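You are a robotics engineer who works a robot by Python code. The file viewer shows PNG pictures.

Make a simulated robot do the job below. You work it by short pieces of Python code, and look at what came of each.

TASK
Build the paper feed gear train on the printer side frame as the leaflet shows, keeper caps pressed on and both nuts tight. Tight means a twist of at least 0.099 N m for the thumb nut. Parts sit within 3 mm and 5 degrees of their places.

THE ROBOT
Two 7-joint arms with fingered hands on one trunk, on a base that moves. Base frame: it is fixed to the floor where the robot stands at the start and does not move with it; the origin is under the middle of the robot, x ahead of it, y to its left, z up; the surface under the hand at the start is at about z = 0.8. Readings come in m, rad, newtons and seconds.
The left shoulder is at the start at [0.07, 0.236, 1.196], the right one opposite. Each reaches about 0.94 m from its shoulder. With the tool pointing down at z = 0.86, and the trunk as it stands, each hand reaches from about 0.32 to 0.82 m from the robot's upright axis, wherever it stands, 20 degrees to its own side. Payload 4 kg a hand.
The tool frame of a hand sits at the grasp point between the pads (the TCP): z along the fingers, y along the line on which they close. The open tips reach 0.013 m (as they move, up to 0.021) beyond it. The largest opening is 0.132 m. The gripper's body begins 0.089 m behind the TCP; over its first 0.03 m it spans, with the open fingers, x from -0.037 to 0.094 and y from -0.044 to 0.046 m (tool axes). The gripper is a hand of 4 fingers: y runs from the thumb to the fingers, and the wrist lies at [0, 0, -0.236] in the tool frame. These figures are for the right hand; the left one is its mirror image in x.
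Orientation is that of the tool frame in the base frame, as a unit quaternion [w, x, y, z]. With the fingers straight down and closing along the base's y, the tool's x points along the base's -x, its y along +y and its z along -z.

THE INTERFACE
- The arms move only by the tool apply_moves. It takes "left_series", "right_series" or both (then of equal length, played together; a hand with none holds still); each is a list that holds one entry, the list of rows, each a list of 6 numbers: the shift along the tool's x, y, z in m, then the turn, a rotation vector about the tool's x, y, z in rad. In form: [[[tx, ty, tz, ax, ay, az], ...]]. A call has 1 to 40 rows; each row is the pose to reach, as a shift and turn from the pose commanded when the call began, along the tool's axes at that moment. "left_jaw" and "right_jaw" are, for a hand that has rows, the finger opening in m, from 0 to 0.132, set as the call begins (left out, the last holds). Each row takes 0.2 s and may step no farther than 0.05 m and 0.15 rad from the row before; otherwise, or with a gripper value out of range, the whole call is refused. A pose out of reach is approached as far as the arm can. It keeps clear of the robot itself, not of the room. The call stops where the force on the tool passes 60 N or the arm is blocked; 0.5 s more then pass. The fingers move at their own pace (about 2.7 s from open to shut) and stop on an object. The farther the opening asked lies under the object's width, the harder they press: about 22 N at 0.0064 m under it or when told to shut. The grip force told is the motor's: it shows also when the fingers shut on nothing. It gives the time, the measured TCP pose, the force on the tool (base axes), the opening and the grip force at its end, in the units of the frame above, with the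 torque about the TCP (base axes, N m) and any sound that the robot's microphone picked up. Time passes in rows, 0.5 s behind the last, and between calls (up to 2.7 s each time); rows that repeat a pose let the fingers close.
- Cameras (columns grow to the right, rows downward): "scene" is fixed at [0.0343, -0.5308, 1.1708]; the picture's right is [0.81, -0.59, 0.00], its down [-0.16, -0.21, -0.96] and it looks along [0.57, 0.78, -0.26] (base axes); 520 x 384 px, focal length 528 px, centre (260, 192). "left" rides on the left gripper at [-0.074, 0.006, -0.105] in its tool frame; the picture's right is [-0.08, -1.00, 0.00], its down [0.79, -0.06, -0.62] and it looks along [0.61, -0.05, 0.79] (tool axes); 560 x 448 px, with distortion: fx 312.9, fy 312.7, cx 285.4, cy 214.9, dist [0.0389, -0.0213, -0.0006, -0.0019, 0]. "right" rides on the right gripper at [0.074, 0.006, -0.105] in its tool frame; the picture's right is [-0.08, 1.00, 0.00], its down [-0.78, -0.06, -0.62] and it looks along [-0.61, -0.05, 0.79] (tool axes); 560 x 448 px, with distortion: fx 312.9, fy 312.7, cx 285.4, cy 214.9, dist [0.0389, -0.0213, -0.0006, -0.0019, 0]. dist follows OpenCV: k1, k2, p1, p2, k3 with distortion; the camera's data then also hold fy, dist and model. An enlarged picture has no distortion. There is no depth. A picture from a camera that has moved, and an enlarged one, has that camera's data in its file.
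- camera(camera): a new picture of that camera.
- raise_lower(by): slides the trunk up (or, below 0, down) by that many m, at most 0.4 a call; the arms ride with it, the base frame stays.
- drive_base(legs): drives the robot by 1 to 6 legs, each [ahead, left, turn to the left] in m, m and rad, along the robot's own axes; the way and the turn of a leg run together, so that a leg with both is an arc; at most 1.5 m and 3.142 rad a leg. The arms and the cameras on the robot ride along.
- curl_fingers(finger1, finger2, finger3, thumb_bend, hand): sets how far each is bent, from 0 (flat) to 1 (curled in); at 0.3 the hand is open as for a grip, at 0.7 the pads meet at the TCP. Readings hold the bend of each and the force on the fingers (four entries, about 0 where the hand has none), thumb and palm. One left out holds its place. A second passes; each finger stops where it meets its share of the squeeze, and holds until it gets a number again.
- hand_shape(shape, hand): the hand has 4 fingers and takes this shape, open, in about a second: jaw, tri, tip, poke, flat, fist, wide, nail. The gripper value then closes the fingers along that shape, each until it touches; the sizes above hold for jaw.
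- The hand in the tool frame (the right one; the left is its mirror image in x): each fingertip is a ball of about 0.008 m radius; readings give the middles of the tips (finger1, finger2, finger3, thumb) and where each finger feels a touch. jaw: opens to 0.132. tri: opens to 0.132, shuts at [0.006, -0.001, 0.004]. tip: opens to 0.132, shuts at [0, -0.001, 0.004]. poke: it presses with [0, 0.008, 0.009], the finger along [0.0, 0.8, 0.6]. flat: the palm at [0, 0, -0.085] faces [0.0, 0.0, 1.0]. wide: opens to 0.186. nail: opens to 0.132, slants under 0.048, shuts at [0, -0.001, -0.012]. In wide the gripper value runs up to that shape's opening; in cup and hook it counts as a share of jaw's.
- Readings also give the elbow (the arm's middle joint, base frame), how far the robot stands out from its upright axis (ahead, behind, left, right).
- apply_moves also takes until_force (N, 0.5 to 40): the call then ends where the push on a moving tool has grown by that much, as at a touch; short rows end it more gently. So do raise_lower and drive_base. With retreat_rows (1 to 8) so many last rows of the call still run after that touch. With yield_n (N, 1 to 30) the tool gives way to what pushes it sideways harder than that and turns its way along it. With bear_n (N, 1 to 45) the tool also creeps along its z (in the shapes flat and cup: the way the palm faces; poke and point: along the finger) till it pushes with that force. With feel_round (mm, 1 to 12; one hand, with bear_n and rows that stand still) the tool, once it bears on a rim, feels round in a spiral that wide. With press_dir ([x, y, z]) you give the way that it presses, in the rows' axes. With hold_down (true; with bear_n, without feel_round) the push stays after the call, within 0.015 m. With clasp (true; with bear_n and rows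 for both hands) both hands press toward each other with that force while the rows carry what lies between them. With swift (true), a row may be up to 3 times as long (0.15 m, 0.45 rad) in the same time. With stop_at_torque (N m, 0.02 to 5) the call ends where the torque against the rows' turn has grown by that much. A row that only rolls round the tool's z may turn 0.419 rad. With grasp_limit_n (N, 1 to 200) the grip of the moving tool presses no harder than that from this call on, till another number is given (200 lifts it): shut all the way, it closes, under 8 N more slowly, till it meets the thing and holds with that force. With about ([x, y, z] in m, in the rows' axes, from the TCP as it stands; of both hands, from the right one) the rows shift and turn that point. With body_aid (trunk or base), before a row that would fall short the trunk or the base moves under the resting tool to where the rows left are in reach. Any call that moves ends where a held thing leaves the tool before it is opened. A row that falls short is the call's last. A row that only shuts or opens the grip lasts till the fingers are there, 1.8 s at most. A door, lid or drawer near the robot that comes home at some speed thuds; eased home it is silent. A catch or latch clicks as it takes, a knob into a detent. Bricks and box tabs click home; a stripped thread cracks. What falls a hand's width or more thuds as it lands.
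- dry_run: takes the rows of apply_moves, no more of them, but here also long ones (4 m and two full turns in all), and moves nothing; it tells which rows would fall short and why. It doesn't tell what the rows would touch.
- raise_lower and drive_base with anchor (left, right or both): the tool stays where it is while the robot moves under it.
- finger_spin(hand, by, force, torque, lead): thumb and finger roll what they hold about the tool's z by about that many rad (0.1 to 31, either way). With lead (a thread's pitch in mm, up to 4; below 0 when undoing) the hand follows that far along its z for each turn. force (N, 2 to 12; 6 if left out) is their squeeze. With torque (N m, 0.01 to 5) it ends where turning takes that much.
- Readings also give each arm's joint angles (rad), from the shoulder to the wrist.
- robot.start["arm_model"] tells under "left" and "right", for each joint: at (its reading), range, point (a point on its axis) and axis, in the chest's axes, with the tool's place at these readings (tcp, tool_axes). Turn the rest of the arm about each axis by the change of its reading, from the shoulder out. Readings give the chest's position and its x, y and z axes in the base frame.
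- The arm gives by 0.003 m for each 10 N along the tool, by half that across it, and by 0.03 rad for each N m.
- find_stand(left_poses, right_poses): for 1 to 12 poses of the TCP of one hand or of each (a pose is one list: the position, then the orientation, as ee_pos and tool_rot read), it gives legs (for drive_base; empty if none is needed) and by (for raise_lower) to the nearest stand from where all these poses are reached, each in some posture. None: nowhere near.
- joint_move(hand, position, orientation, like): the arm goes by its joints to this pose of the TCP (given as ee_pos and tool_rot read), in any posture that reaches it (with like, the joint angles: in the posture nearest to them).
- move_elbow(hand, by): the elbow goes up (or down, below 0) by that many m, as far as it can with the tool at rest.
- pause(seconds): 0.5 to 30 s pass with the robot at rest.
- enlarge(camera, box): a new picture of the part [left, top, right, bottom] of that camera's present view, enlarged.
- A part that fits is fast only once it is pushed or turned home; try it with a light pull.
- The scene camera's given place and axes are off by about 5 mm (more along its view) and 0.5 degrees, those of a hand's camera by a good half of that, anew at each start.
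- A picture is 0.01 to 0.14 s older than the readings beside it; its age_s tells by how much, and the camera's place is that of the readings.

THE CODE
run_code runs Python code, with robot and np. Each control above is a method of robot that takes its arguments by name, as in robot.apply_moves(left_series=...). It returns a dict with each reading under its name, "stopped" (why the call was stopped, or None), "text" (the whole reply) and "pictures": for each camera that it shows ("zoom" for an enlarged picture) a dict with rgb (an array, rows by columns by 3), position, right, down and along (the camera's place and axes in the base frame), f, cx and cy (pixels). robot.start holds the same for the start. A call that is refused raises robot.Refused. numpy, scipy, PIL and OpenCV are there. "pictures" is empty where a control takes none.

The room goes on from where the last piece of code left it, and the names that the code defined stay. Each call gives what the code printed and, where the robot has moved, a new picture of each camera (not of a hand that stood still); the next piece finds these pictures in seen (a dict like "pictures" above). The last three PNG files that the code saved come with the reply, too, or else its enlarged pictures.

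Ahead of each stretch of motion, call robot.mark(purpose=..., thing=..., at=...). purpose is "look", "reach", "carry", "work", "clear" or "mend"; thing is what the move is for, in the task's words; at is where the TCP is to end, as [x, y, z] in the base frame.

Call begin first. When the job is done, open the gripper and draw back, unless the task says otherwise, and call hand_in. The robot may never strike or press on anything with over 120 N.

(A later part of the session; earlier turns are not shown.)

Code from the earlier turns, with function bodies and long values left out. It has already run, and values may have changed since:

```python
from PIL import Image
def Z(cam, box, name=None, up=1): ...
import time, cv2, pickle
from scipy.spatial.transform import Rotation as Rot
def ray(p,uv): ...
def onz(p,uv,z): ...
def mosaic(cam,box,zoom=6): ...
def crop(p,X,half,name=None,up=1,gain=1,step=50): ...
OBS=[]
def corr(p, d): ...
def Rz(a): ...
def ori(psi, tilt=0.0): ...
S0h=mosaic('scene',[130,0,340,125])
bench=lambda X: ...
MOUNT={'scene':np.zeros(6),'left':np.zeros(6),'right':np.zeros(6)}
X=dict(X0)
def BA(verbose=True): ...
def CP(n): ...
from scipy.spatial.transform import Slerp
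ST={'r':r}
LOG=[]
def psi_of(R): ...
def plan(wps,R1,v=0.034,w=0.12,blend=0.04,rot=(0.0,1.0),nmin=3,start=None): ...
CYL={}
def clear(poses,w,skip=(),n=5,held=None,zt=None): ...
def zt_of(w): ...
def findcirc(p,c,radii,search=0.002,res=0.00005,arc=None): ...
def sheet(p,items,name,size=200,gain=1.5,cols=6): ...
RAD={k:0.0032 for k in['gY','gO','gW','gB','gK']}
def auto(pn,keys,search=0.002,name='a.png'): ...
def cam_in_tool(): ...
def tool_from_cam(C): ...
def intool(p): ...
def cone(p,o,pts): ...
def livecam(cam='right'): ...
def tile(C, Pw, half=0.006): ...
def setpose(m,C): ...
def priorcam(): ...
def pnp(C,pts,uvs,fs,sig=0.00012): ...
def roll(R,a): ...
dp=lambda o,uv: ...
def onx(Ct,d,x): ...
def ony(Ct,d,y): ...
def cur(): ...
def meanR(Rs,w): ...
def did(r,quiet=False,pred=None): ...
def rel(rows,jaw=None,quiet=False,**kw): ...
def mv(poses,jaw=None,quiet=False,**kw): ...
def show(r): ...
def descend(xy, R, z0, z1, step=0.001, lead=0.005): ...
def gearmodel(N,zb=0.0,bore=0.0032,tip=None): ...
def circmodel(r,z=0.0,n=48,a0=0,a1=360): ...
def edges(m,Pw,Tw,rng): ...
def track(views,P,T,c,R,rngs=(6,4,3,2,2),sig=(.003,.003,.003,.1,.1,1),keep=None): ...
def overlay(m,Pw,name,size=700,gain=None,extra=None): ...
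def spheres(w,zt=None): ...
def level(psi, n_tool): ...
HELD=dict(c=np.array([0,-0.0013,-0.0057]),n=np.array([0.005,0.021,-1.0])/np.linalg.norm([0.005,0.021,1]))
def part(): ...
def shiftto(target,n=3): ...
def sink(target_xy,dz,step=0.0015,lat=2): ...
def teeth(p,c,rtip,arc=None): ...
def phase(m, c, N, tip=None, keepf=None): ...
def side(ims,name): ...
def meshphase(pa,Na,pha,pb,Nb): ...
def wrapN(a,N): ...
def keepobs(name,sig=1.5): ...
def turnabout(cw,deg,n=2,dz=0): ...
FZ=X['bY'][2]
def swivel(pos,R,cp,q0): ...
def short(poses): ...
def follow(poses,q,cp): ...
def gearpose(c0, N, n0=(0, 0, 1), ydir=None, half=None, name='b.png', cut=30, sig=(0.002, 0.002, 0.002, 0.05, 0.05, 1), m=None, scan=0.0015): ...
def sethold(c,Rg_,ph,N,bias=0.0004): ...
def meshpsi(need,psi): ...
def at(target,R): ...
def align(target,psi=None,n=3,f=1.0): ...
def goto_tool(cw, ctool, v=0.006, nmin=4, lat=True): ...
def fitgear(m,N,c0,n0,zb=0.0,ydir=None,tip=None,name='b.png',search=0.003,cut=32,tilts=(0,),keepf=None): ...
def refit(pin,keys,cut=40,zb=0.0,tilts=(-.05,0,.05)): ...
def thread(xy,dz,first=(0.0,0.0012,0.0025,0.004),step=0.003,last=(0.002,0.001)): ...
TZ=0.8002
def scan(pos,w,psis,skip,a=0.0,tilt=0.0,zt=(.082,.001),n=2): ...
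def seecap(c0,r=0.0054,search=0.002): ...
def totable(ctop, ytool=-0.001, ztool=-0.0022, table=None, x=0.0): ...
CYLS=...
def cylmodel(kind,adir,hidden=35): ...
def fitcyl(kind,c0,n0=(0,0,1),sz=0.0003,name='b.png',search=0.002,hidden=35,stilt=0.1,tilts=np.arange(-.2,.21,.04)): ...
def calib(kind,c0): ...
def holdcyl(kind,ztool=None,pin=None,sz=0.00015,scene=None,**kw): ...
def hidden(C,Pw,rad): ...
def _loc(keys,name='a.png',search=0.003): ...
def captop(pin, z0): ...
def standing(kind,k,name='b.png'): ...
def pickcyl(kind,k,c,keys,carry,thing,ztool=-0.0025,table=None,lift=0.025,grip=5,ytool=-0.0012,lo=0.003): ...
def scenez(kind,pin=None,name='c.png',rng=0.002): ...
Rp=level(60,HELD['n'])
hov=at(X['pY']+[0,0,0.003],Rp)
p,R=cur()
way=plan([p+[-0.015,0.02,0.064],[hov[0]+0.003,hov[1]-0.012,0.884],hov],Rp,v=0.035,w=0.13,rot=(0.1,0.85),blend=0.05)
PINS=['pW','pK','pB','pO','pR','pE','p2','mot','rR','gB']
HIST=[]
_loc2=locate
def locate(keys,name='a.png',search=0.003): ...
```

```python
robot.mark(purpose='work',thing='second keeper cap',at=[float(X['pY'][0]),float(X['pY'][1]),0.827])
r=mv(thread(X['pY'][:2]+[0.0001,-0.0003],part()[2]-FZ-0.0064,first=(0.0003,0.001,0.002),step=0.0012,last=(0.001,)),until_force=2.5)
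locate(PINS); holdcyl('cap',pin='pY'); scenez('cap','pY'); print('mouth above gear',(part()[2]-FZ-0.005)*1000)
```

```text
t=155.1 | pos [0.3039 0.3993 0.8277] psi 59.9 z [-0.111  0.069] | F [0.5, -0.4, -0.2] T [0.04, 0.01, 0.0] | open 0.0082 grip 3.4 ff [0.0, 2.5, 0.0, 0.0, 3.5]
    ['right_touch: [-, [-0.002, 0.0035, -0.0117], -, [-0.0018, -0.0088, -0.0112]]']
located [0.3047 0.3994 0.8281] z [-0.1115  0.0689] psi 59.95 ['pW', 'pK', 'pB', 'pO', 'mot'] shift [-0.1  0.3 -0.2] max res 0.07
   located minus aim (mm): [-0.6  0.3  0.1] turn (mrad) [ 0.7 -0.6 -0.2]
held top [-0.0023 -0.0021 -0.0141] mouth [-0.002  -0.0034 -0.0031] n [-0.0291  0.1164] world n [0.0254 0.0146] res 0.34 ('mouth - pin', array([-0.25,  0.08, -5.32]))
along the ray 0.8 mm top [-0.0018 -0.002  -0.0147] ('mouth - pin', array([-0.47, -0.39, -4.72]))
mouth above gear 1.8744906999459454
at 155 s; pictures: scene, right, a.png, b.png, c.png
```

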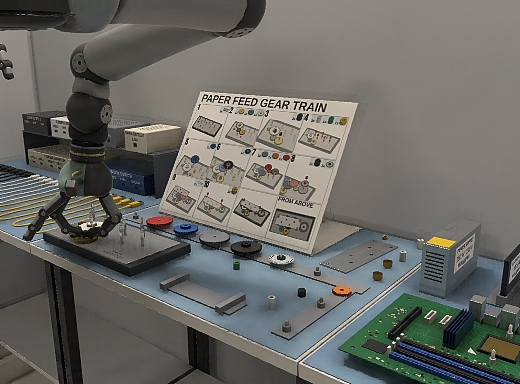

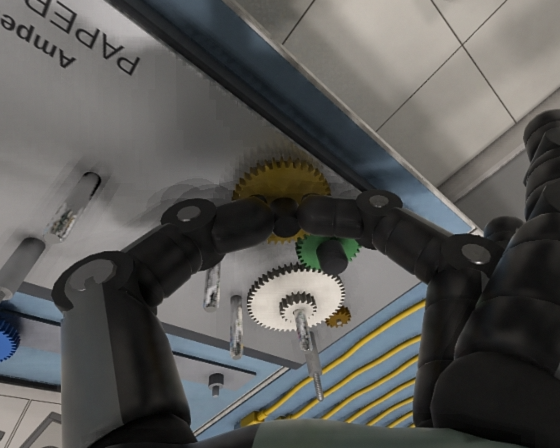

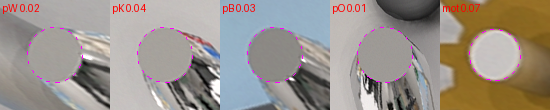

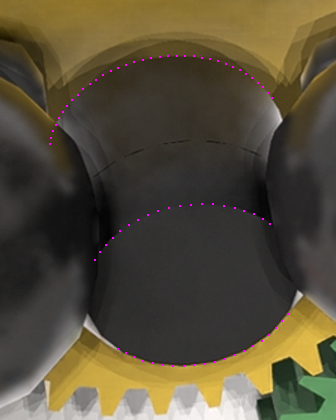

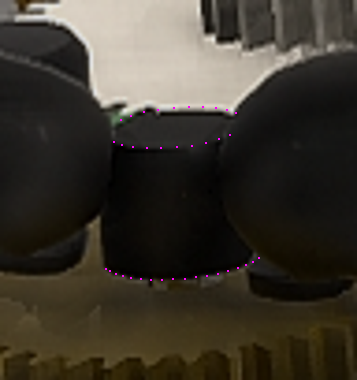

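```python
def presscap(pin,ztop,psi):
    p,R=cur(); Rn=roll(ori(psi),-0.025)
    tgt=np.array([*X[pin][:2],ztop+0.003])-Rn@[0,-0.002,-0.0025]
    sl=Slerp([0,1],Rot.from_matrix([R,Rn])); mid=p+[0,0,.008]
    mv([(p,R),(p+[0,0,.002],R),(mid,sl(0.25).as_matrix()),(mid+(tgt-mid)*0.7,sl(0.7).as_matrix()),(tgt,Rn)],jaw=0.017,quiet=True)
    r=rel([[0,0,0,0,0,0]]*8,jaw=0.0,grasp_limit_n=15,bear_n=15)
    z,i1=captop(pin,ztop-0.001); print('cap top above frame',(z-FZ)*1000); i1.save('b.png'); return r
r=presscap('pY',FZ+0.0175,60)
```

```text
t=160.1 | pos [0.3087 0.4004 0.8354] psi 60.2 z [-0.022  0.015] | F [2.3, -5.0, 15.3] T [-0.02, -0.03, -0.04] | open 0.0001 grip 15.2 ff [0.0, 0.0, 0.0, 0.0, 0.1]
    ['right_mean force: [1.9, -2.49, 10.25]', 'heard: snap']
cap top above frame 16.1
at 160 s; pictures: scene, right, b.png
```

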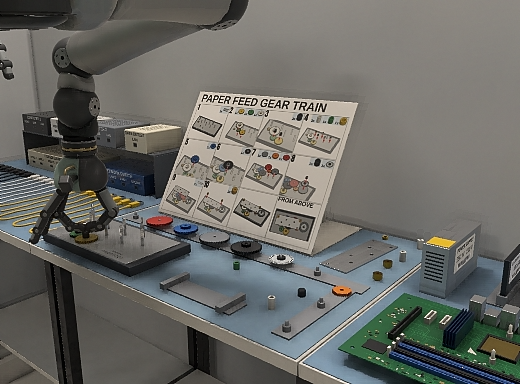

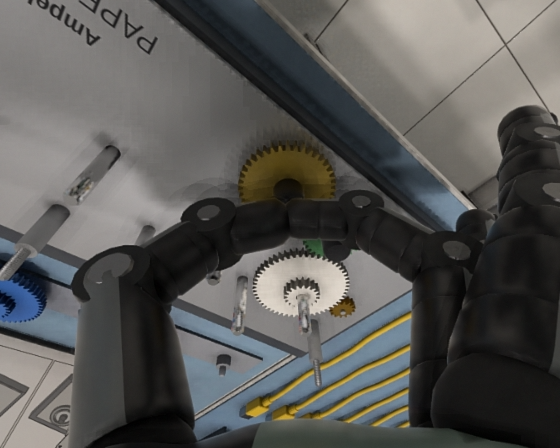

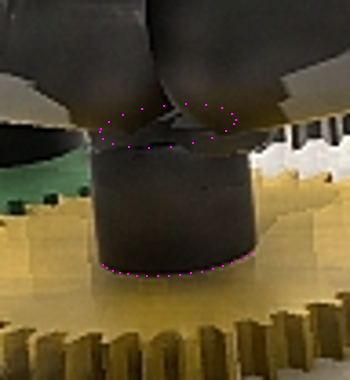

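```python
CYL['capY']=[*X['pY'][:2],.0065,FZ+.016]
OBS[:]=[o for o in OBS if o[1] not in('c1','c2')]
keepc=dict(X); BA(True); FZ=X['bY'][2]
for k in['sW1','sW2','sW3','sG','sY','c3','n1','hW','kA','gO','rN','bY','pR']: print(k,X[k],bench(X[k]))
z=Z('scene',[20,70,160,200],'a.png',1.6)
Image.fromarray(S0h['rgb'][:,:640]).save('b.png')
for shp,zoff in(('nail',-0.0105),('tip',0.005)):
    ST['shape']=shp; print(shp)
    for k,psis,tl in(('sW1',(30,50,70,90,110),0),('sW2',(0,14,28),0),('sW3',(0,14,28),14)):
        print(' ',k)
        for psi in psis:
            Rq=roll(ori(psi,tl),-0.045); pp=np.array([*X[k][:2],TZ+0.0135])-Rq@[0,-0.001,zoff]; print('    ',psi,clear([(pp,Rq)],0.022,skip=[k],zt=(.082,.001),n=3))
ST['shape']='nail'
```

```text
L0 rms 0.64 [] [ 0.  -0.  -0.1 -0.1  0.1  0.1]
R0 rms 0.32 [] [-0.   0.3 -0.5 -0.1 -0.1  1.2]
R1 rms 0.41 [] [ 0.4 -1.   0.1  0.6  1.  -1.4]
R10 rms 0.44 [] [ 0.4  0.4 -0.2 -0.5 -0.1  0.4]
R2 rms 0.81 [] [ 0.3 -0.2  0.5  0.1  0.9 -1.8]
R5 rms 0.82 [] [-0.3  0.4 -0.  -1.  -0.7  0.2]
R6 rms 0.44 [] [-0.8  0.6 -0.1 -0.1 -0.2 -0.9]
R7 rms 0.43 [] [ 0.4 -0.3 -0.3  0.1  0.1  1.6]
R8 rms 0.90 [] [-0.2 -0.3  0.1  0.5 -0.7  0.2]
R9 rms 0.66 [] [-0.3 -0.   0.4  0.2 -0.1  0.3]
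S0 rms 0.43 [] [0. 0. 0. 0. 0. 0.]
{'scene': array([-1.3,  0.5, -2.2, -3.8, -3.2,  2.1]), 'left': array([ 0.5, -1. , -2.9, -2.7,  1.6,  2.8]), 'right': array([-2.5, -1.9,  0. , -4.2,  0.3,  1.5])}
sW1 [0.4538 0.0228 0.8184] [ 0.446 -0.088  0.818]
sW2 [0.7468 0.0246 0.8184] [ 0.73  -0.157  0.818]
sW3 [0.82   0.0436 0.8184] [ 0.806 -0.157  0.818]
sG [0.4907 0.1709 0.8124] [0.517 0.047 0.812]
sY [0.806  0.1163 0.8066] [ 0.81  -0.083  0.807]
c3 [0.5151 0.0275 0.812 ] [ 0.506 -0.098  0.812]
n1 [ 0.6516 -0.0025  0.8123] [ 0.632 -0.16   0.812]
hW [0.6637 0.0692 0.8034] [ 0.661 -0.094  0.803]
kA [ 0.6194 -0.0166  0.8029] [ 0.597 -0.166  0.803]
gO [ 0.5677 -0.0058  0.8082] [ 0.549 -0.143  0.808]
rN [0.5622 0.138  0.8182] [ 0.579 -0.003  0.818]
bY [0.3093 0.3993 0.8246] [0.397 0.312 0.825]
pR [0.3777 0.382  0.8572] [0.459 0.279 0.857]
nail
  sW1
     30 strip3 -5.4(spare@0), bar2 2.8(spare@0), strip2 6.1(thumb@0)
     50 bar2 -7.1(spare@0), strip3 -5.4(spare@0), strip2 7.8(thumb@0)
     70 strip3 -5.4(spare@0), bar2 -1.6(spare@0), strip2 13.4(thumb@0)
     90 bar2 -3.5(spare@0), strip3 6.6(spare@0), c3 7.0(thumb@0)
     110 c3 9.8(thumb@0), strip2 13.3(spare@0), strip3 20.2(spare@0)
  sW2
     0 plate -5.9(spare@0), psu 8.2(thumb@0), sY 24.1(spare@0)
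     14 plate -5.9(spare@0), psu 6.7(thumb@0), n2 26.8(finger@0)
     28 plate -5.9(spare@0), psu 8.2(thumb@0), n2 22.0(finger@0)
  sW3
     0 wall -24.8(spare@0), sY -3.5(spare@0), plate 5.2(spare@0)
     14 plate -10.7(spare@0), wall -3.8(spare@0), sY 9.1(spare@0)
     28 plate -11.4(spare@0), sY 1.1(spare@0), wall 4.1(palm@0)
tip
  sW1
     30 strip3 10.1(spare@0), bar2 11.1(finger@0), strip2 14.1(thumb@0)
     50 bar2 1.2(spare@0), strip3 10.1(spare@0), strip2 16.8(thumb@0)
     70 bar2 6.4(spare@0), strip3 10.1(spare@0), strip2 21.4(thumb@0)
     90 bar2 6.2(spare@0), strip3 16.7(spare@0), c3 25.0(thumb@0)
     110 strip2 23.2(spare@0), c3 26.1(thumb@0), bar2 26.8(spare@0)
  sW2
     0 plate 9.6(spare@0), psu 17.3(thumb@0), sY 27.6(spare@0)
     14 plate 9.6(spare@0), psu 16.1(thumb@0), n2 26.8(finger@0)
     28 plate 9.6(spare@0), psu 17.3(thumb@0), n2 22.0(finger@0)
  sW3
     0 wall -21.0(spare@0), sY 5.1(spare@0), plate 10.2(spare@0)
     14 wall -0.1(spare@0), plate 3.7(spare@0), sY 16.0(spare@0)
     28 plate 3.7(spare@0), wall 7.6(palm@0), sY 13.5(spare@0)
at 160 s; pictures: a.png, b.png
```

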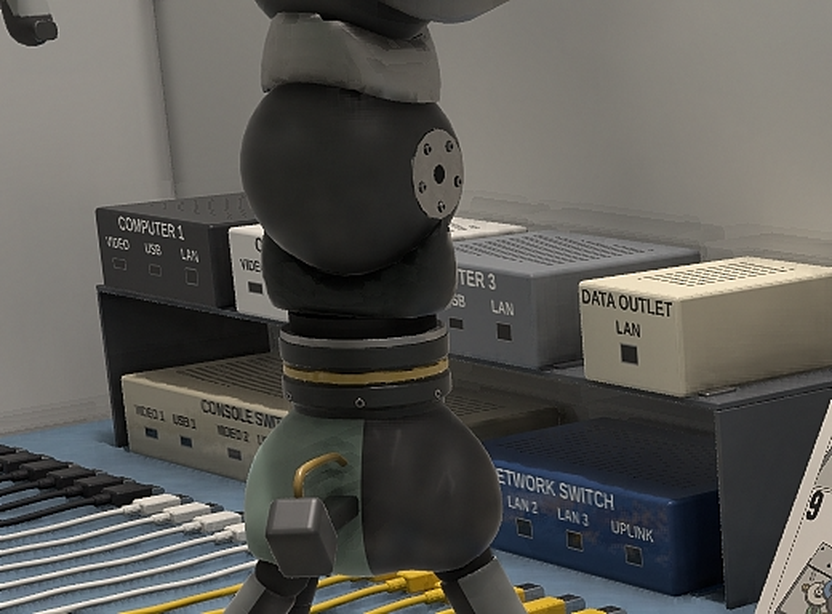

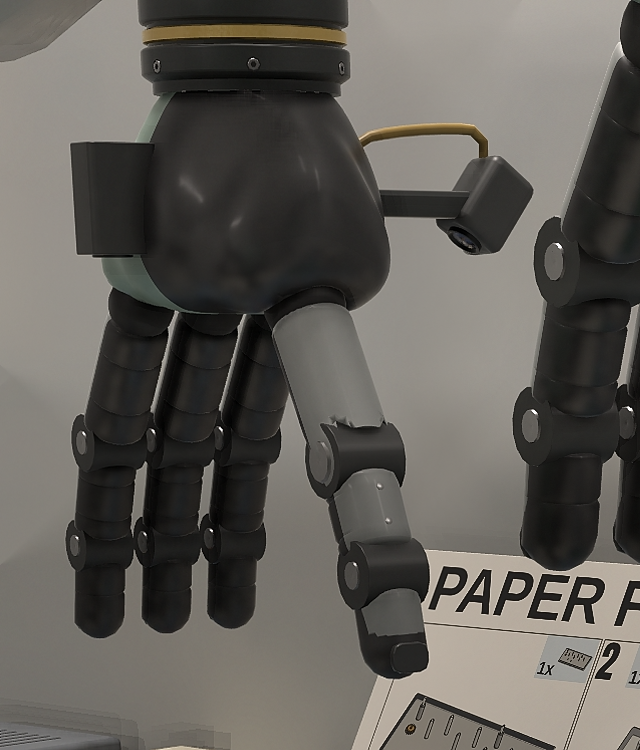

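```python
za=Z('left',[0,10,200,170],'a.png',1.5)
zb=Z('scene',[0,60,87,124],'b.png',1.5)
zc=Z('scene',[150,320,237,384],'c.png',1.5)
```

```text
at 160 s; pictures: a.png, b.png, c.png
```

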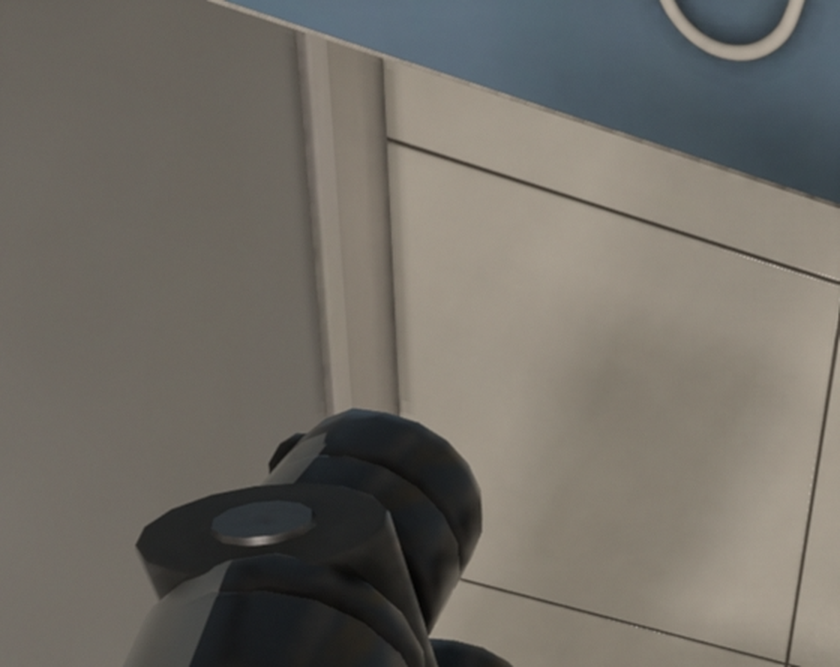

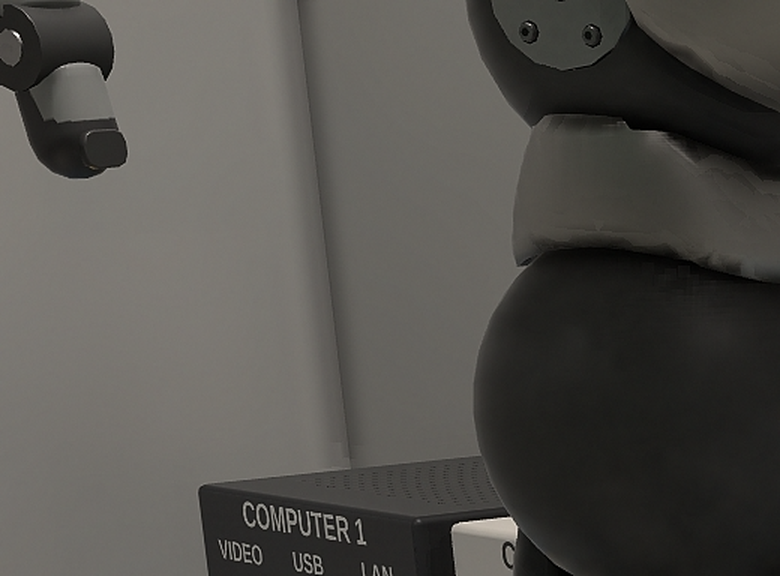

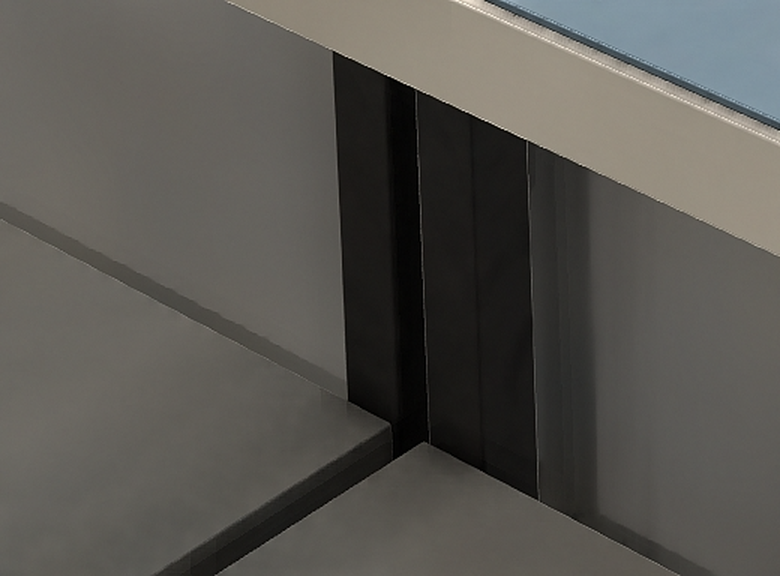

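```python
A=corr(za,MOUNT['left']); B=corr(zb,MOUNT['scene'])
f1,f2=[onz(A,np.array(uv)/1.5,0.0) for uv in[(384,62),(401,412)]]; print('skirting foot',bench(f1),bench(f2))
t1,t2=[onz(A,np.array(uv)/1.5,0.0) for uv in[(390,139),(838,281)]]; print('tile line heading',np.arctan2(*(t1-t2)[1::-1])-np.pi/2,'wall heading',np.arctan2(*(f1-f2)[1::-1]))
print('rack heading',np.arctan2(*(X['gW']-X['r1'])[1::-1])-np.pi/2)
for thw in(0.245,0.25):
    vs=(Rz(-thw)@f1)[1]
    d=Rz(-thw)@ray(A,np.array([327,42])/1.5); o=Rz(-thw)@A['position']; h=(o+d*(vs-o[1])/d[1])[2]
    d=Rz(-thw)@ray(A,np.array([299,32])/1.5); vw=(o+d*(h-o[2])/d[2])[1]
    for uv in[(300,10),(350,455)]:
        d=Rz(-thw)@ray(B,np.array(uv)/1.5); o=Rz(-thw)@B['position']; print(thw,'skirt h %.3f wall v %.3f'%(h,vw),'corner',(o+d*(vw-o[1])/d[1]).round(3))
```

```text
skirting foot [0.108 1.225 0.   ] [-0.188  1.219  0.   ]
tile line heading 0.2666853838557919 wall heading 0.2648646839366633
rack heading 0.2622477718966454
0.245 skirt h 0.087 wall v 1.244 corner [0.817 1.244 1.122]
0.245 skirt h 0.087 wall v 1.244 corner [0.816 1.244 0.955]
0.25 skirt h 0.087 wall v 1.243 corner [0.825 1.243 1.122]
0.25 skirt h 0.087 wall v 1.243 corner [0.824 1.243 0.954]
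at 160 s; pictures: none, as the robot has not moved
```

```python
_sph=spheres
def spheres(w,zt=None):
    nm,S=_sph(w,zt); k=[i for i,n in enumerate(nm) if n!='palm']
    E=[('palm',[0,y,z,.04]) for y in(-.008,.008) for z in(-.115,-.135)]+[('sidebox',[-.043,0,z,.015]) for z in(-.115,-.135)]
    return [nm[i] for i in k]+[e[0] for e in E],np.vstack([S[k],[e[1] for e in E]])
import inspect
_clear=clear
TH2=0.263
def clear(poses,w,skip=(),n=5,held=None,zt=None):
    nm,S=spheres(w,zt); d=[(0.838-((p+S[:,:3]@R.T)@Rz(TH2))[:,0]-S[:,3]) for p,R in poses]; i=int(np.argmin([x.min() for x in d])); j=d[i].argmin()
    return _clear(poses,w,list(skip)+['wall'],n,held,zt)+(' | wall %.1f(%s)'%(d[i][j]*1000,nm[j]) if d[i][j]<0.03 else '')
TZ=0.8004
for k,rr_ in [('c3',.0065),('sG',.0055),('sW1',.0055),('sW2',.0055),('sW3',.0055),('sY',.0055),('n1',.008),('n2',.008)]: CYL[k]=[*X[k][:2],rr_,X[k][2]]
p,R=cur(); p=p-[0,0,0.004]; ST['est']=(p,R)
robot.mark(purpose='clear',thing='second keeper cap',at=[float(p[0]),float(p[1]),0.89])
r=mv(plan([p+[0,0,0.04],p+[0.02,-0.035,0.06]],ori(68),v=0.025,rot=(0.4,1),blend=0.02),jaw=0.02,grasp_limit_n=200,quiet=True)
S5=mosaic('scene',[50,195,136,259]); crop(CP(S5),X['bW']+[0,-0.02,0.008],(190,110),'c.png',2.2,1.4)
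s1=X['sW1']; robot.mark(purpose='reach',thing='white spacer',at=[float(s1[0]),float(s1[1]),0.819])
r=did(robot.hand_shape(shape='tip',hand='right'),quiet=True,pred=cur()); ST['shape']='tip'
Rg=roll(ori(108),-0.05)
way=plan([[0.48,0.2,0.89],[s1[0]+0.005,s1[1]+0.01,0.875],[s1[0],s1[1],0.838]],Rg,v=0.04,w=0.13,rot=(0,0.85),blend=0.08)
print(len(way),clear(way[:8],0.11),'|',clear(way,0.03),short(way))
r=mv(way,jaw=0.023)
pt,Rt=locate(['sW1','sG','r2','rG','rN','gK','gO'],'a.png')
x=calib('sW',s1)
```

```text
17 stud2 16.7(thumb@0), pinE 27.5(thumb@1), post2 29.0(thumb@0), pinO 32.0(thumb@0), pinR 40.0(thumb@0) | sW1 14.1(thumb@16), pinO 19.2(thumb@1), pinE 19.9(thumb@3), c3 28.4(thumb@16), stud2 28.8(thumb@2) every row is in reach
t=167.2 | pos [0.4554 0.0209 0.8392] psi 107.7 z [-0.046 -0.019] | F [0.2, 0.4, -0.4] T [0.01, -0.03, 0.0] | open 0.0242 grip 0.2 ff [0.0, 0.0, 0.0, 0.0, 0.0]
located [0.453  0.0225 0.8388] z [-0.0476 -0.0186] psi 107.82 ['sW1', 'r2', 'rG', 'rN'] shift [1.4 0.8 0.3] max res 0.15
   located minus aim (mm): [-0.8 -0.3  0.8] turn (mrad) [-3.3 -0.  -3. ]
sW xy [0.454  0.0227] H 18.11 r 5.41 rt 5.56
at 167 s; pictures: scene, right, c.png, a.png
```

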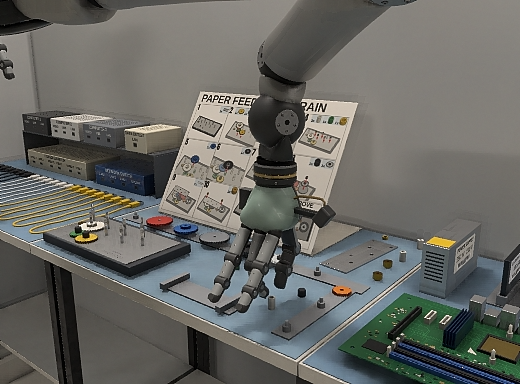

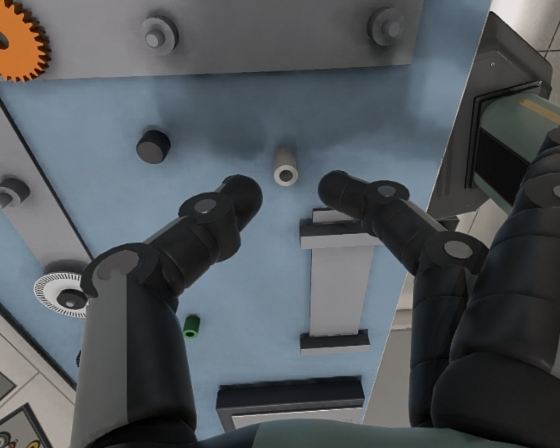

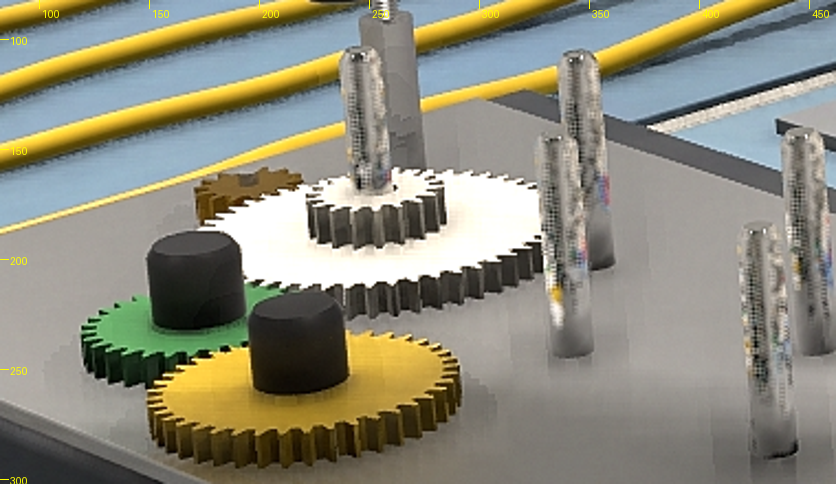

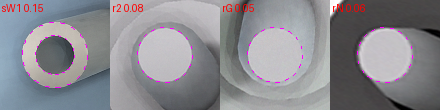

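```python
def axis_in_tool(k,h,zt=None):
    # where the standing part's axis is, at h above the bench, from the ray to its bore
    pt,Rt=cur(); m=tile(ST['C'],X[k],0.01); c,q=findcirc(m,X[k],RAD[k],0.002); X[k]=c
    return Rt.T@(np.array([c[0],c[1],TZ+h])-pt)
K1=['sW1','sG','r2','rG','rN','gK','gO']
d=axis_in_tool('sW1',0.013)
r=mv(goto_tool([*X['sW1'][:2],TZ+0.013],[0,-0.0005,0.005],v=0.007))
locate(K1); d=axis_in_tool('sW1',0.013); print('axis in tool',d)
```

```text
t=168.7 | pos [0.4544 0.022  0.8172] psi 107.7 z [-0.046 -0.019] | F [0.0, 0.3, 0.1] T [-0.02, -0.01, -0.02] | open 0.0242 grip 0.0 ff [0.0, 0.0, 0.0, 0.0, 0.0]
located [0.4535 0.023  0.8178] z [-0.0474 -0.0191] psi 107.78 ['sW1', 'r2', 'rG', 'rN'] shift [0.6 0.6 0.5] max res 0.05
   located minus aim (mm): [-0.2  0.3 -0.6] turn (mrad) [-0.5 -0.2 -0.7]
axis in tool [ 0.0004 -0.0006  0.0043]
at 169 s; pictures: scene, right, a.png
```

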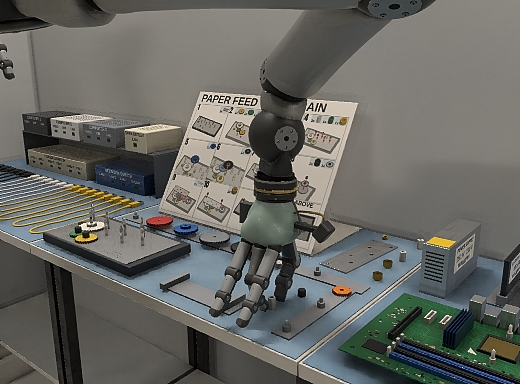

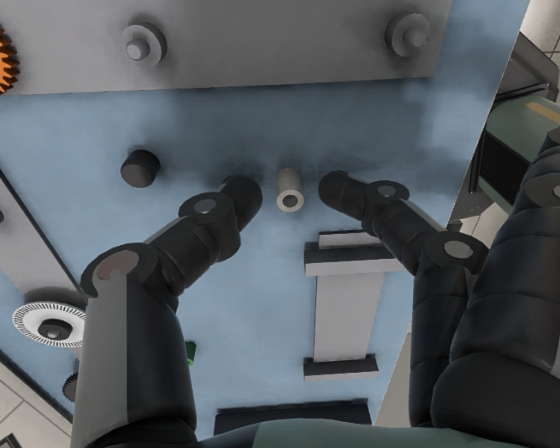

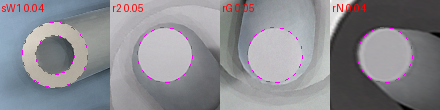

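```python
def closelift(kind,k,keys,thing,carry,dx=0.0,grip=4,lift=0.025,n=5):
    pt,Rt=cur(); zt=(Rt.T@(X[k]-pt)); K=CYLS[kind]
    r=rel([[dx,0,0,0,0,0]]*n,jaw=0.0,grasp_limit_n=grip)
    if not 0.002<r['right_opening']<2*K['r']+0.001: print('NOT lifting'); return False
    robot.mark(purpose='carry',thing=thing,at=list(map(float,carry)))
    p,R=cur(); r=mv([(p+[0,0,z*lift],R) for z in (0.08,0.28,0.56,0.84,1)])
    locate([x for x in keys if x!=k]); HELD.update(top=zt,n=Rt.T@[0,0,1.]); holdcyl(kind,sz=0.0003,search=0.003); CYL.pop(k,None); return True
closelift('sW','sW1',K1,'white spacer',X['pR'],dx=0.0002); scenez('sW')
```

```text
t=170.5 | pos [0.454  0.0223 0.8179] psi 107.7 z [-0.046 -0.019] | F [0.6, 0.0, 0.9] T [0.02, 0.01, 0.01] | open 0.0066 grip 4.0 ff [0.0, 3.6, 0.0, 0.1, 3.6]
    ['right_mean force: [0.05, 0.15, -0.11]', 'right_touch: [-, [0.0002, 0.0063, 0.0047], -, [-0.0004, -0.0047, 0.0052]]']
t=172.0 | pos [0.4537 0.0195 0.8426] psi 107.7 z [-0.046 -0.019] | F [-0.4, 0.7, 0.3] T [0.03, -0.02, 0.02] | open 0.0066 grip 4.6 ff [0.0, 3.6, 0.1, 0.0, 3.6]
    ['right_touch: [-, [-0.0001, 0.006, 0.0054], -, [-0.0002, -0.0048, 0.0056]]']
located [0.4529 0.0212 0.8425] z [-0.047  -0.0198] psi 107.79 ['r2', 'rG', 'rN', 'gO'] shift [1.1 0.1 1. ] max res 0.07
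   located minus aim (mm): [-0.9 -1.4 -0.3] turn (mrad) [-1.   0.8  0.6]
held top [ 0.0003  0.0012 -0.0009] mouth [-0.0003 -0.0005  0.017 ] n [0.0312 0.092 ] world n [-0.0312 -0.038 ] res 0.03 
along the ray -1.1 mm top [-0.0004  0.0012 -0.0001]
at 172 s; pictures: scene, right, a.png, b.png, c.png
```

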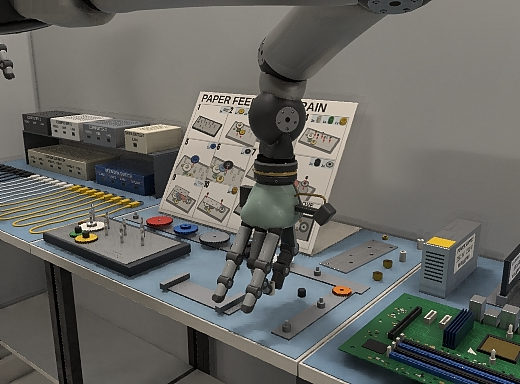

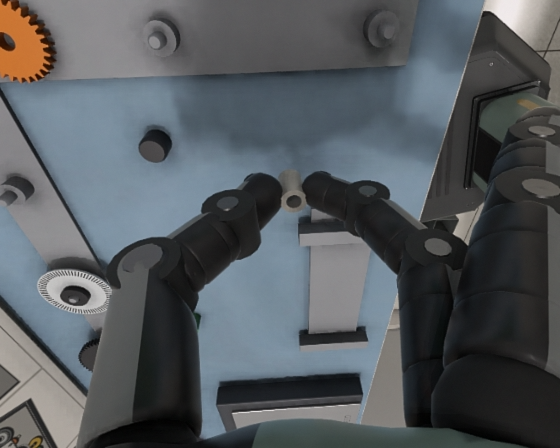

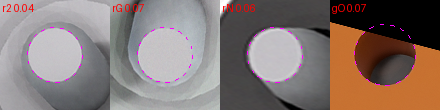

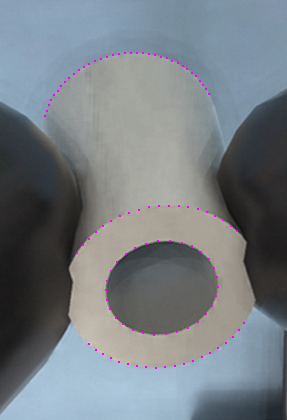

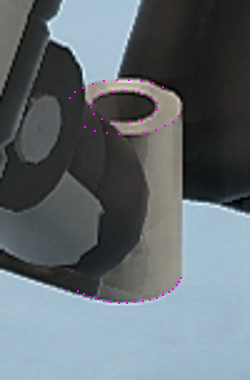

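```python
HELD['top']=np.array([0.0,0.0012,-0.0005]); HELD['c']=HELD['top']-HELD['n']*0.018
for psi in(105,115,125): Rq=level(psi,HELD['n']); print(psi,clear([(at([*X['pR'][:2],FZ],Rq),Rq)],0.018,skip=['pinR','frame','framebase'],zt=(.082,.001),n=3))
def carry(pin,psi,held,via=(),zc=None,dz=0.003,v=0.04,skip=(),tilt=0.0):
    Rp=level(psi,HELD['n']); hov=at(X[pin]+[0,0,dz],Rp); p,R=cur(); zc=zc or max(0.892,hov[2]+0.018)
    d=hov-p; d[2]=0; d/=np.linalg.norm(d)
    way=plan([np.r_[p[:2]+d[:2]*0.015,zc]]+[np.array([x,y,zc]) for x,y in via]+[np.r_[hov[:2]-d[:2]*0.008,zc],hov],Rp,v=v,w=0.13,rot=(0.08,0.85),blend=0.05)
    s=short(way); print(len(way),clear(way,ST['r']['right_opening'],held=held,zt=(.082,0.001),skip=['pin'+pin[1]]+list(skip)),s)
    return way if s.startswith('every') else None
way=carry('pR',115,(0.0055,0.018),via=[(0.47,0.2)]); r=mv(way)
ALLP=['pW','pK','pB','pO','pR','pE','p2','mot','rR','gB','rE']
def look(kind,pin):
    locate([k for k in ALLP if k!=pin]); holdcyl(kind,pin=pin,sz=0.0002); scenez(kind,pin)
look('sW','pR')
```

```text
105 capY 8.9(spare@0), yellow 10.2(spare@0), pinK 13.6(finger@0)
115 pinO 10.9(finger@0), yellow 13.9(spare@0), capY 16.9(spare@0)
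125 pinO 6.2(finger@0), pinK 21.3(finger@0), yellow 22.4(spare@0)
17 stud2 15.9(held@13), pinK 23.3(finger@16), pinO 24.6(finger@16), post2 28.1(held@13), pinE 28.1(finger@11) every row is in reach
t=176.6 | pos [0.3785 0.3831 0.8803] psi 115.0 z [-0.069 -0.06 ] | F [0.5, 0.0, 0.4] T [-0.01, 0.0, 0.0] | open 0.0063 grip 3.9 ff [0.1, 3.5, 0.1, 0.0, 3.5]
    ['right_touch: [-, [0.0002, 0.0061, 0.005], -, [-0.0002, -0.0055, 0.0042]]']
located [0.3781 0.3836 0.8796] z [-0.0692 -0.063 ] psi 114.99 ['pW', 'pB', 'pO', 'p2', 'mot', 'rR', 'gB'] shift [-0.   0.6 -0.2] max res 0.09
   located minus aim (mm): [-0.6  1.1  2. ] turn (mrad) [ 4.1 -0.9  0.9]
held top [ 0.0002  0.0011 -0.0008] mouth [-0.0003 -0.0005  0.0171] n [0.0292 0.0887] world n [ 0.0012 -0.001 ] res 0.07 ('mouth - pin', array([-0.41,  0.96,  5.3 ]))
along the ray -0.6 mm top [-0.0001  0.001  -0.0004] ('mouth - pin', array([-0.58,  1.25,  4.8 ]))
at 177 s; pictures: scene, right, a.png, b.png, c.png
```

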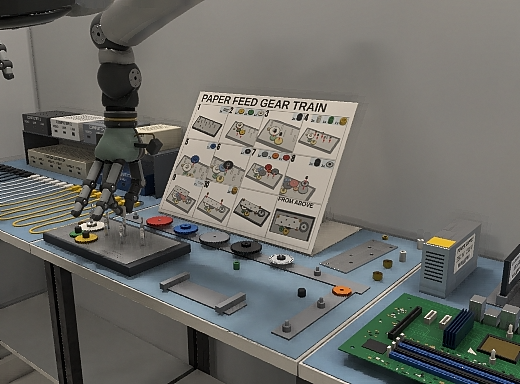

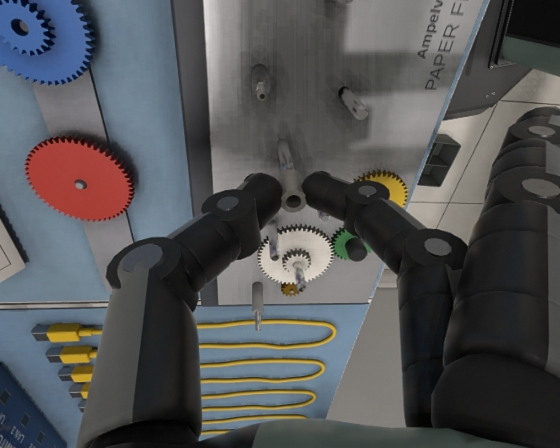

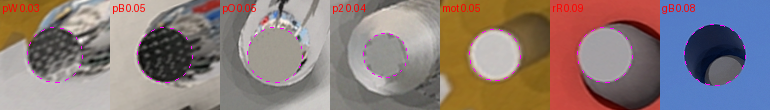

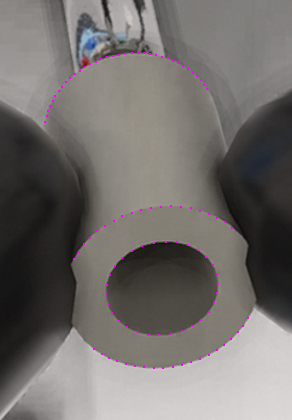

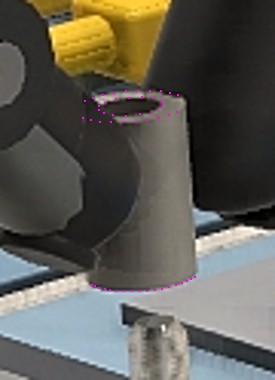

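```python
def insert_cyl(kind,pin,seat,tol=0.0009,stop_above=0.0):
    r=mv(shiftto(X[pin]+[0,0,0.0009]),quiet=True); look(kind,pin); e=(part()-X[pin])[:2]
    if np.linalg.norm(e)>tol: print('still off'); return False
    r=mv(thread(X[pin][:2]+e*0.15,part()[2]-seat-stop_above,first=(0.0005,0.0015,0.0027,0.0045)),until_force=2.5)
    locate([k for k in ALLP if k!=pin]); print('mouth - pin',((part()-X[pin])*1000).round(1),'above seat %.1f'%((part()[2]-seat)*1000))
    C=corr(livecam('scene'),MOUNT['scene']); m=tile(C,part()+[0,0,0.012],0.02); crop(m,part()+[0,0,0.012],(120,90),'c.png',2.2,1.4,0); return True
insert_cyl('sW','pR',FZ)
```

```text
located [0.3788 0.3813 0.8755] z [-0.0701 -0.0639] psi 115.00 ['pW', 'pB', 'pO', 'p2', 'mot', 'rR', 'gB'] shift [ 0.5  0.2 -0.2] max res 0.08
   located minus aim (mm): [ 0.1 -1.1 -0.1] turn (mrad) [-0.8  0.9  0.2]
held top [ 0.0003  0.0011 -0.0009] mouth [-0.0003 -0.0005  0.017 ] n [0.0293 0.0884] world n [ 0.0024 -0.0001] res 0.04 ('mouth - pin', array([ 0.24, -1.4 ,  1.34]))
along the ray -0.9 mm top [-0.0003  0.001  -0.0002] ('mouth - pin', array([-0.02, -0.97,  0.6 ]))
still off
at 178 s; pictures: scene, right, a.png, b.png, c.png
```

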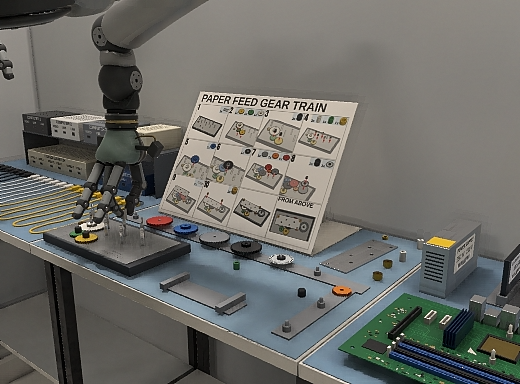

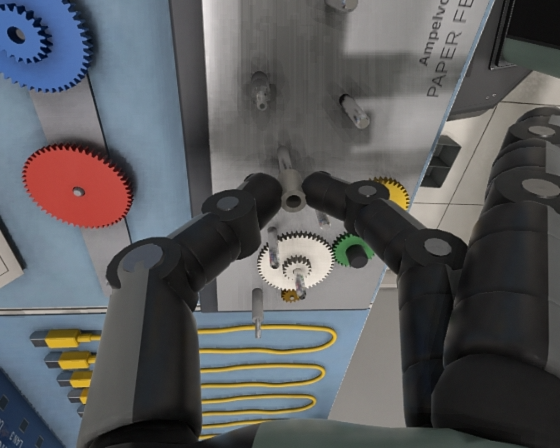

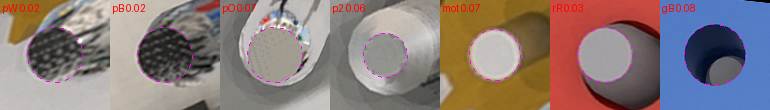

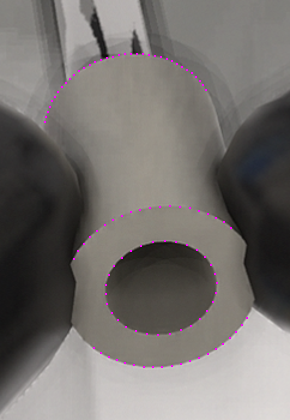

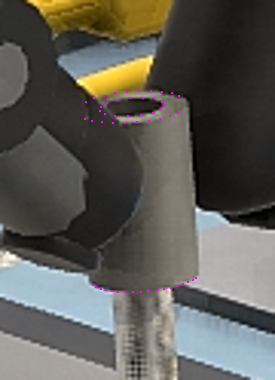

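```python
CH=[]
_rel=rel
def rel(rows,jaw=None,quiet=False,**kw):
    r=_rel(rows,jaw,quiet,**kw); CH.append(dict(i=len(LOG)-1,rows=np.array(rows,float),kw=kw,stopped=r['stopped'])); return r
def finish_cyl(pin,seat,gain=0.75,stop_above=0.0):
    e=(part()-X[pin])[:2]
    r=mv(thread(X[pin][:2]+e*(1-gain),part()[2]-seat-stop_above,first=(0.0004,0.0014,0.0026,0.0045)),until_force=2.5)
    locate([k for k in ALLP if k!=pin]); print('mouth - pin',((part()-X[pin])*1000).round(1),'above seat %.1f'%((part()[2]-seat)*1000))
    C=corr(livecam('scene'),MOUNT['scene']); m=tile(C,part()+[0,0,0.012],0.02); crop(m,part()+[0,0,0.012],(120,90),'c.png',2.2,1.4,0)
finish_cyl('pR',FZ)
```

```text
t=180.7 | pos [0.3791 0.383  0.8434] psi 114.9 z [-0.073 -0.062] | F [-0.1, -0.3, 0.2] T [-0.02, -0.01, -0.03] | open 0.0062 grip 3.8 ff [0.0, 3.8, 0.1, 0.1, 3.5]
    ['right_touch: [-, [0.0003, 0.006, 0.0053], -, [0.0003, -0.0048, 0.005]]']
code27:19: RuntimeWarning: invalid value encountered in scalar divide
  return np.array([c[0]-(j+dj-m)*res,c[1]-(i+di-m)*res,c[2]]),sc.max()/np.median(sc)
located [0.3793 0.3825 0.8433] z [-0.0703 -0.0632] psi 114.98 ['pW', 'pK', 'pB', 'pO', 'p2', 'mot', 'rR'] shift [ 0.4  0.9 -1.4] max res 0.07
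   located minus aim (mm): [0.6 0.6 0.9] turn (mrad) [ 0.7  0.1 -0.4]
mouth - pin [  0.6   0.3 -31.7] above seat 0.9
at 181 s; pictures: scene, right, a.png, c.png
```

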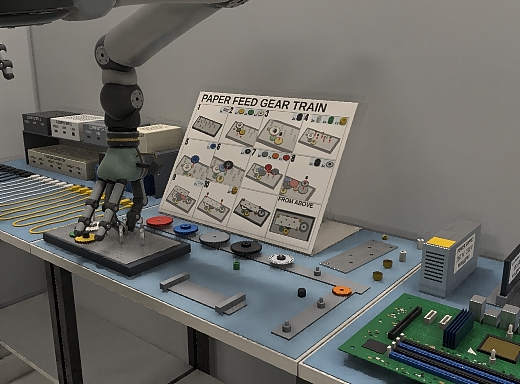

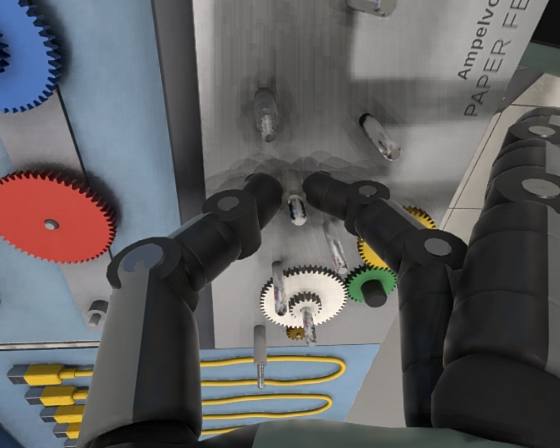

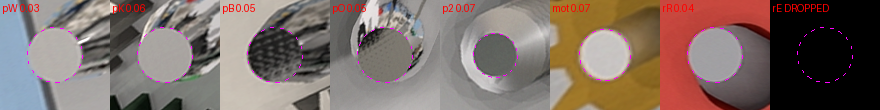

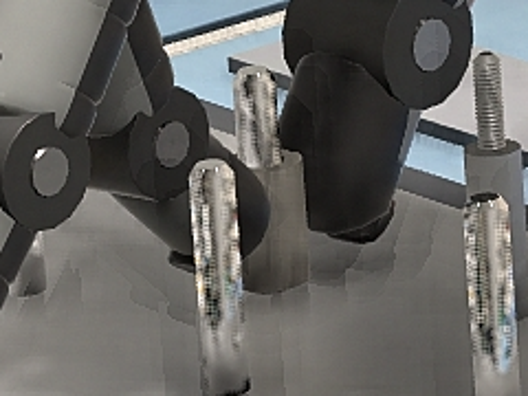

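```python
CYL['spR']=[*X['pR'][:2],.0055,FZ+.018]
def leave(target,Rg,via=(),jaw=0.023,zc=0.892,v=0.042,skip=(),hold=1,rot=(0.12,0.85),thing=None,prev=None,wcheck=None,go=True):
    p,R=cur(); t=np.array(target); last=np.array(via[-1]) if len(via) else p[:2]; d=t[:2]-last; d/=np.linalg.norm(d)
    way=[(p,R)]*hold+plan([np.r_[p[:2],zc]]+[np.array([x,y,zc]) for x,y in via]+[np.r_[t[:2]-d*0.006,min(zc,t[2]+0.05)],t],Rg,v=v,w=0.135,rot=rot,blend=0.06)
    s=short(way); print(len(way),clear(way,wcheck or jaw,skip=skip,zt=(.092,-.004)),s)
    if not s.startswith('every') or not go: return None
    if prev: robot.mark(purpose='clear',thing=prev,at=[float(p[0]),float(p[1]),zc])
    robot.mark(purpose='reach',thing=thing,at=list(map(float,t)))
    return mv(way,jaw=jaw,grasp_limit_n=200)
s2=X['sW2']
leave([s2[0],s2[1],0.84],roll(ori(20),-0.085),via=[(0.58,0.09)],skip=['spR','pinR','frame','framebase'],thing='white spacer',go=False)
```

```text
35 leaflet -3.0(spare@25), pinO 10.3(finger@0), sW2 12.3(thumb@34), psu 13.5(thumb@34), pinK 18.4(finger@0) every row is in reach
at 181 s; pictures: scene
```

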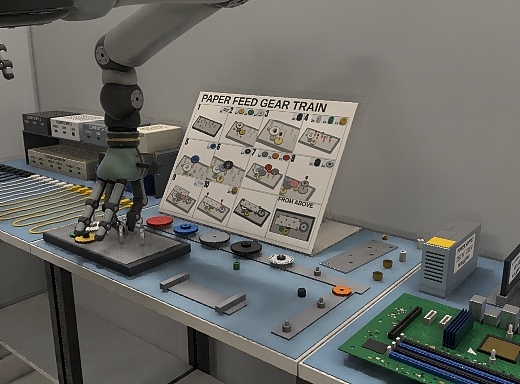

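```python
def plan(wps,R1,v=0.034,w=0.12,blend=0.04,rot=(0.0,1.0),nmin=3,start=None):
    p0,R0=start or cur(); W=[p0]+[np.array(x,float) for x in wps]; pts=[W[0]]
    for i in range(1,len(W)-1):
        a,b=W[i-1]-W[i],W[i+1]-W[i]; la,lb=np.linalg.norm(a),np.linalg.norm(b)
        A=W[i]+a/la*min(blend,la*0.5); B=W[i]+b/lb*min(blend,lb*0.5)
        pts+=[(1-t)**2*A+2*t*(1-t)*W[i]+t*t*B for t in np.linspace(0,1,12)]
    pts=np.array(pts+[W[-1]]); s=np.r_[0,np.cumsum(np.linalg.norm(np.diff(pts,axis=0),axis=1)+1e-9)]; L=s[-1]
    y0,y1=psi_of(R0),psi_of(R1); E0,E1=Rz(-np.radians(y0))@R0,Rz(-np.radians(y1))@R1
    sl=Slerp([0,1],Rot.from_matrix([E0,E1]))
    def prof(t,a):   # smooth ramp up, cruise, ramp down
        g=np.linspace(0,1,401); sp=np.sin(np.pi/2*np.clip(np.minimum(g,1-g)/a,0,1)); c=np.cumsum(sp); return np.interp(t,g,(c-c[0])/(c[-1]-c[0]))
    for n in range(nmin,40):
        u=prof(np.arange(1,n+1)/n,min(0.5,6.0/n))
        P=np.stack([np.interp(u*L,s,pts[:,k]) for k in range(3)],-1)
        g=np.clip((u-rot[0])/(rot[1]-rot[0]),0,1)
        if rot!=(0.0,1.0): g=prof(g,0.15)
        Rs=[Rz(np.radians(y0+(y1-y0)*x))@sl(min(1,x)).as_matrix() for x in g]
        dp=np.linalg.norm(np.diff(np.vstack([p0,P]),axis=0),axis=1).max()
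        dr=max(np.linalg.norm(Rot.from_matrix(a.T@b).as_rotvec()) for a,b in zip([R0]+Rs[:-1],Rs))
        if dp<=v and dr<=w: break
    return list(zip(P,Rs))
leave([s2[0],s2[1],0.84],roll(ori(20),-0.085),via=[(0.53,0.06),(0.66,0.0)],skip=['spR','pinR','frame','framebase'],thing='white spacer',go=False,rot=(0.08,0.92))
```

```text
22 pinO 10.3(finger@0), sW2 12.3(thumb@21), psu 13.5(thumb@21), stud2 16.2(thumb@4), pinK 18.4(finger@0) every row is in reach
at 181 s; pictures: scene
```

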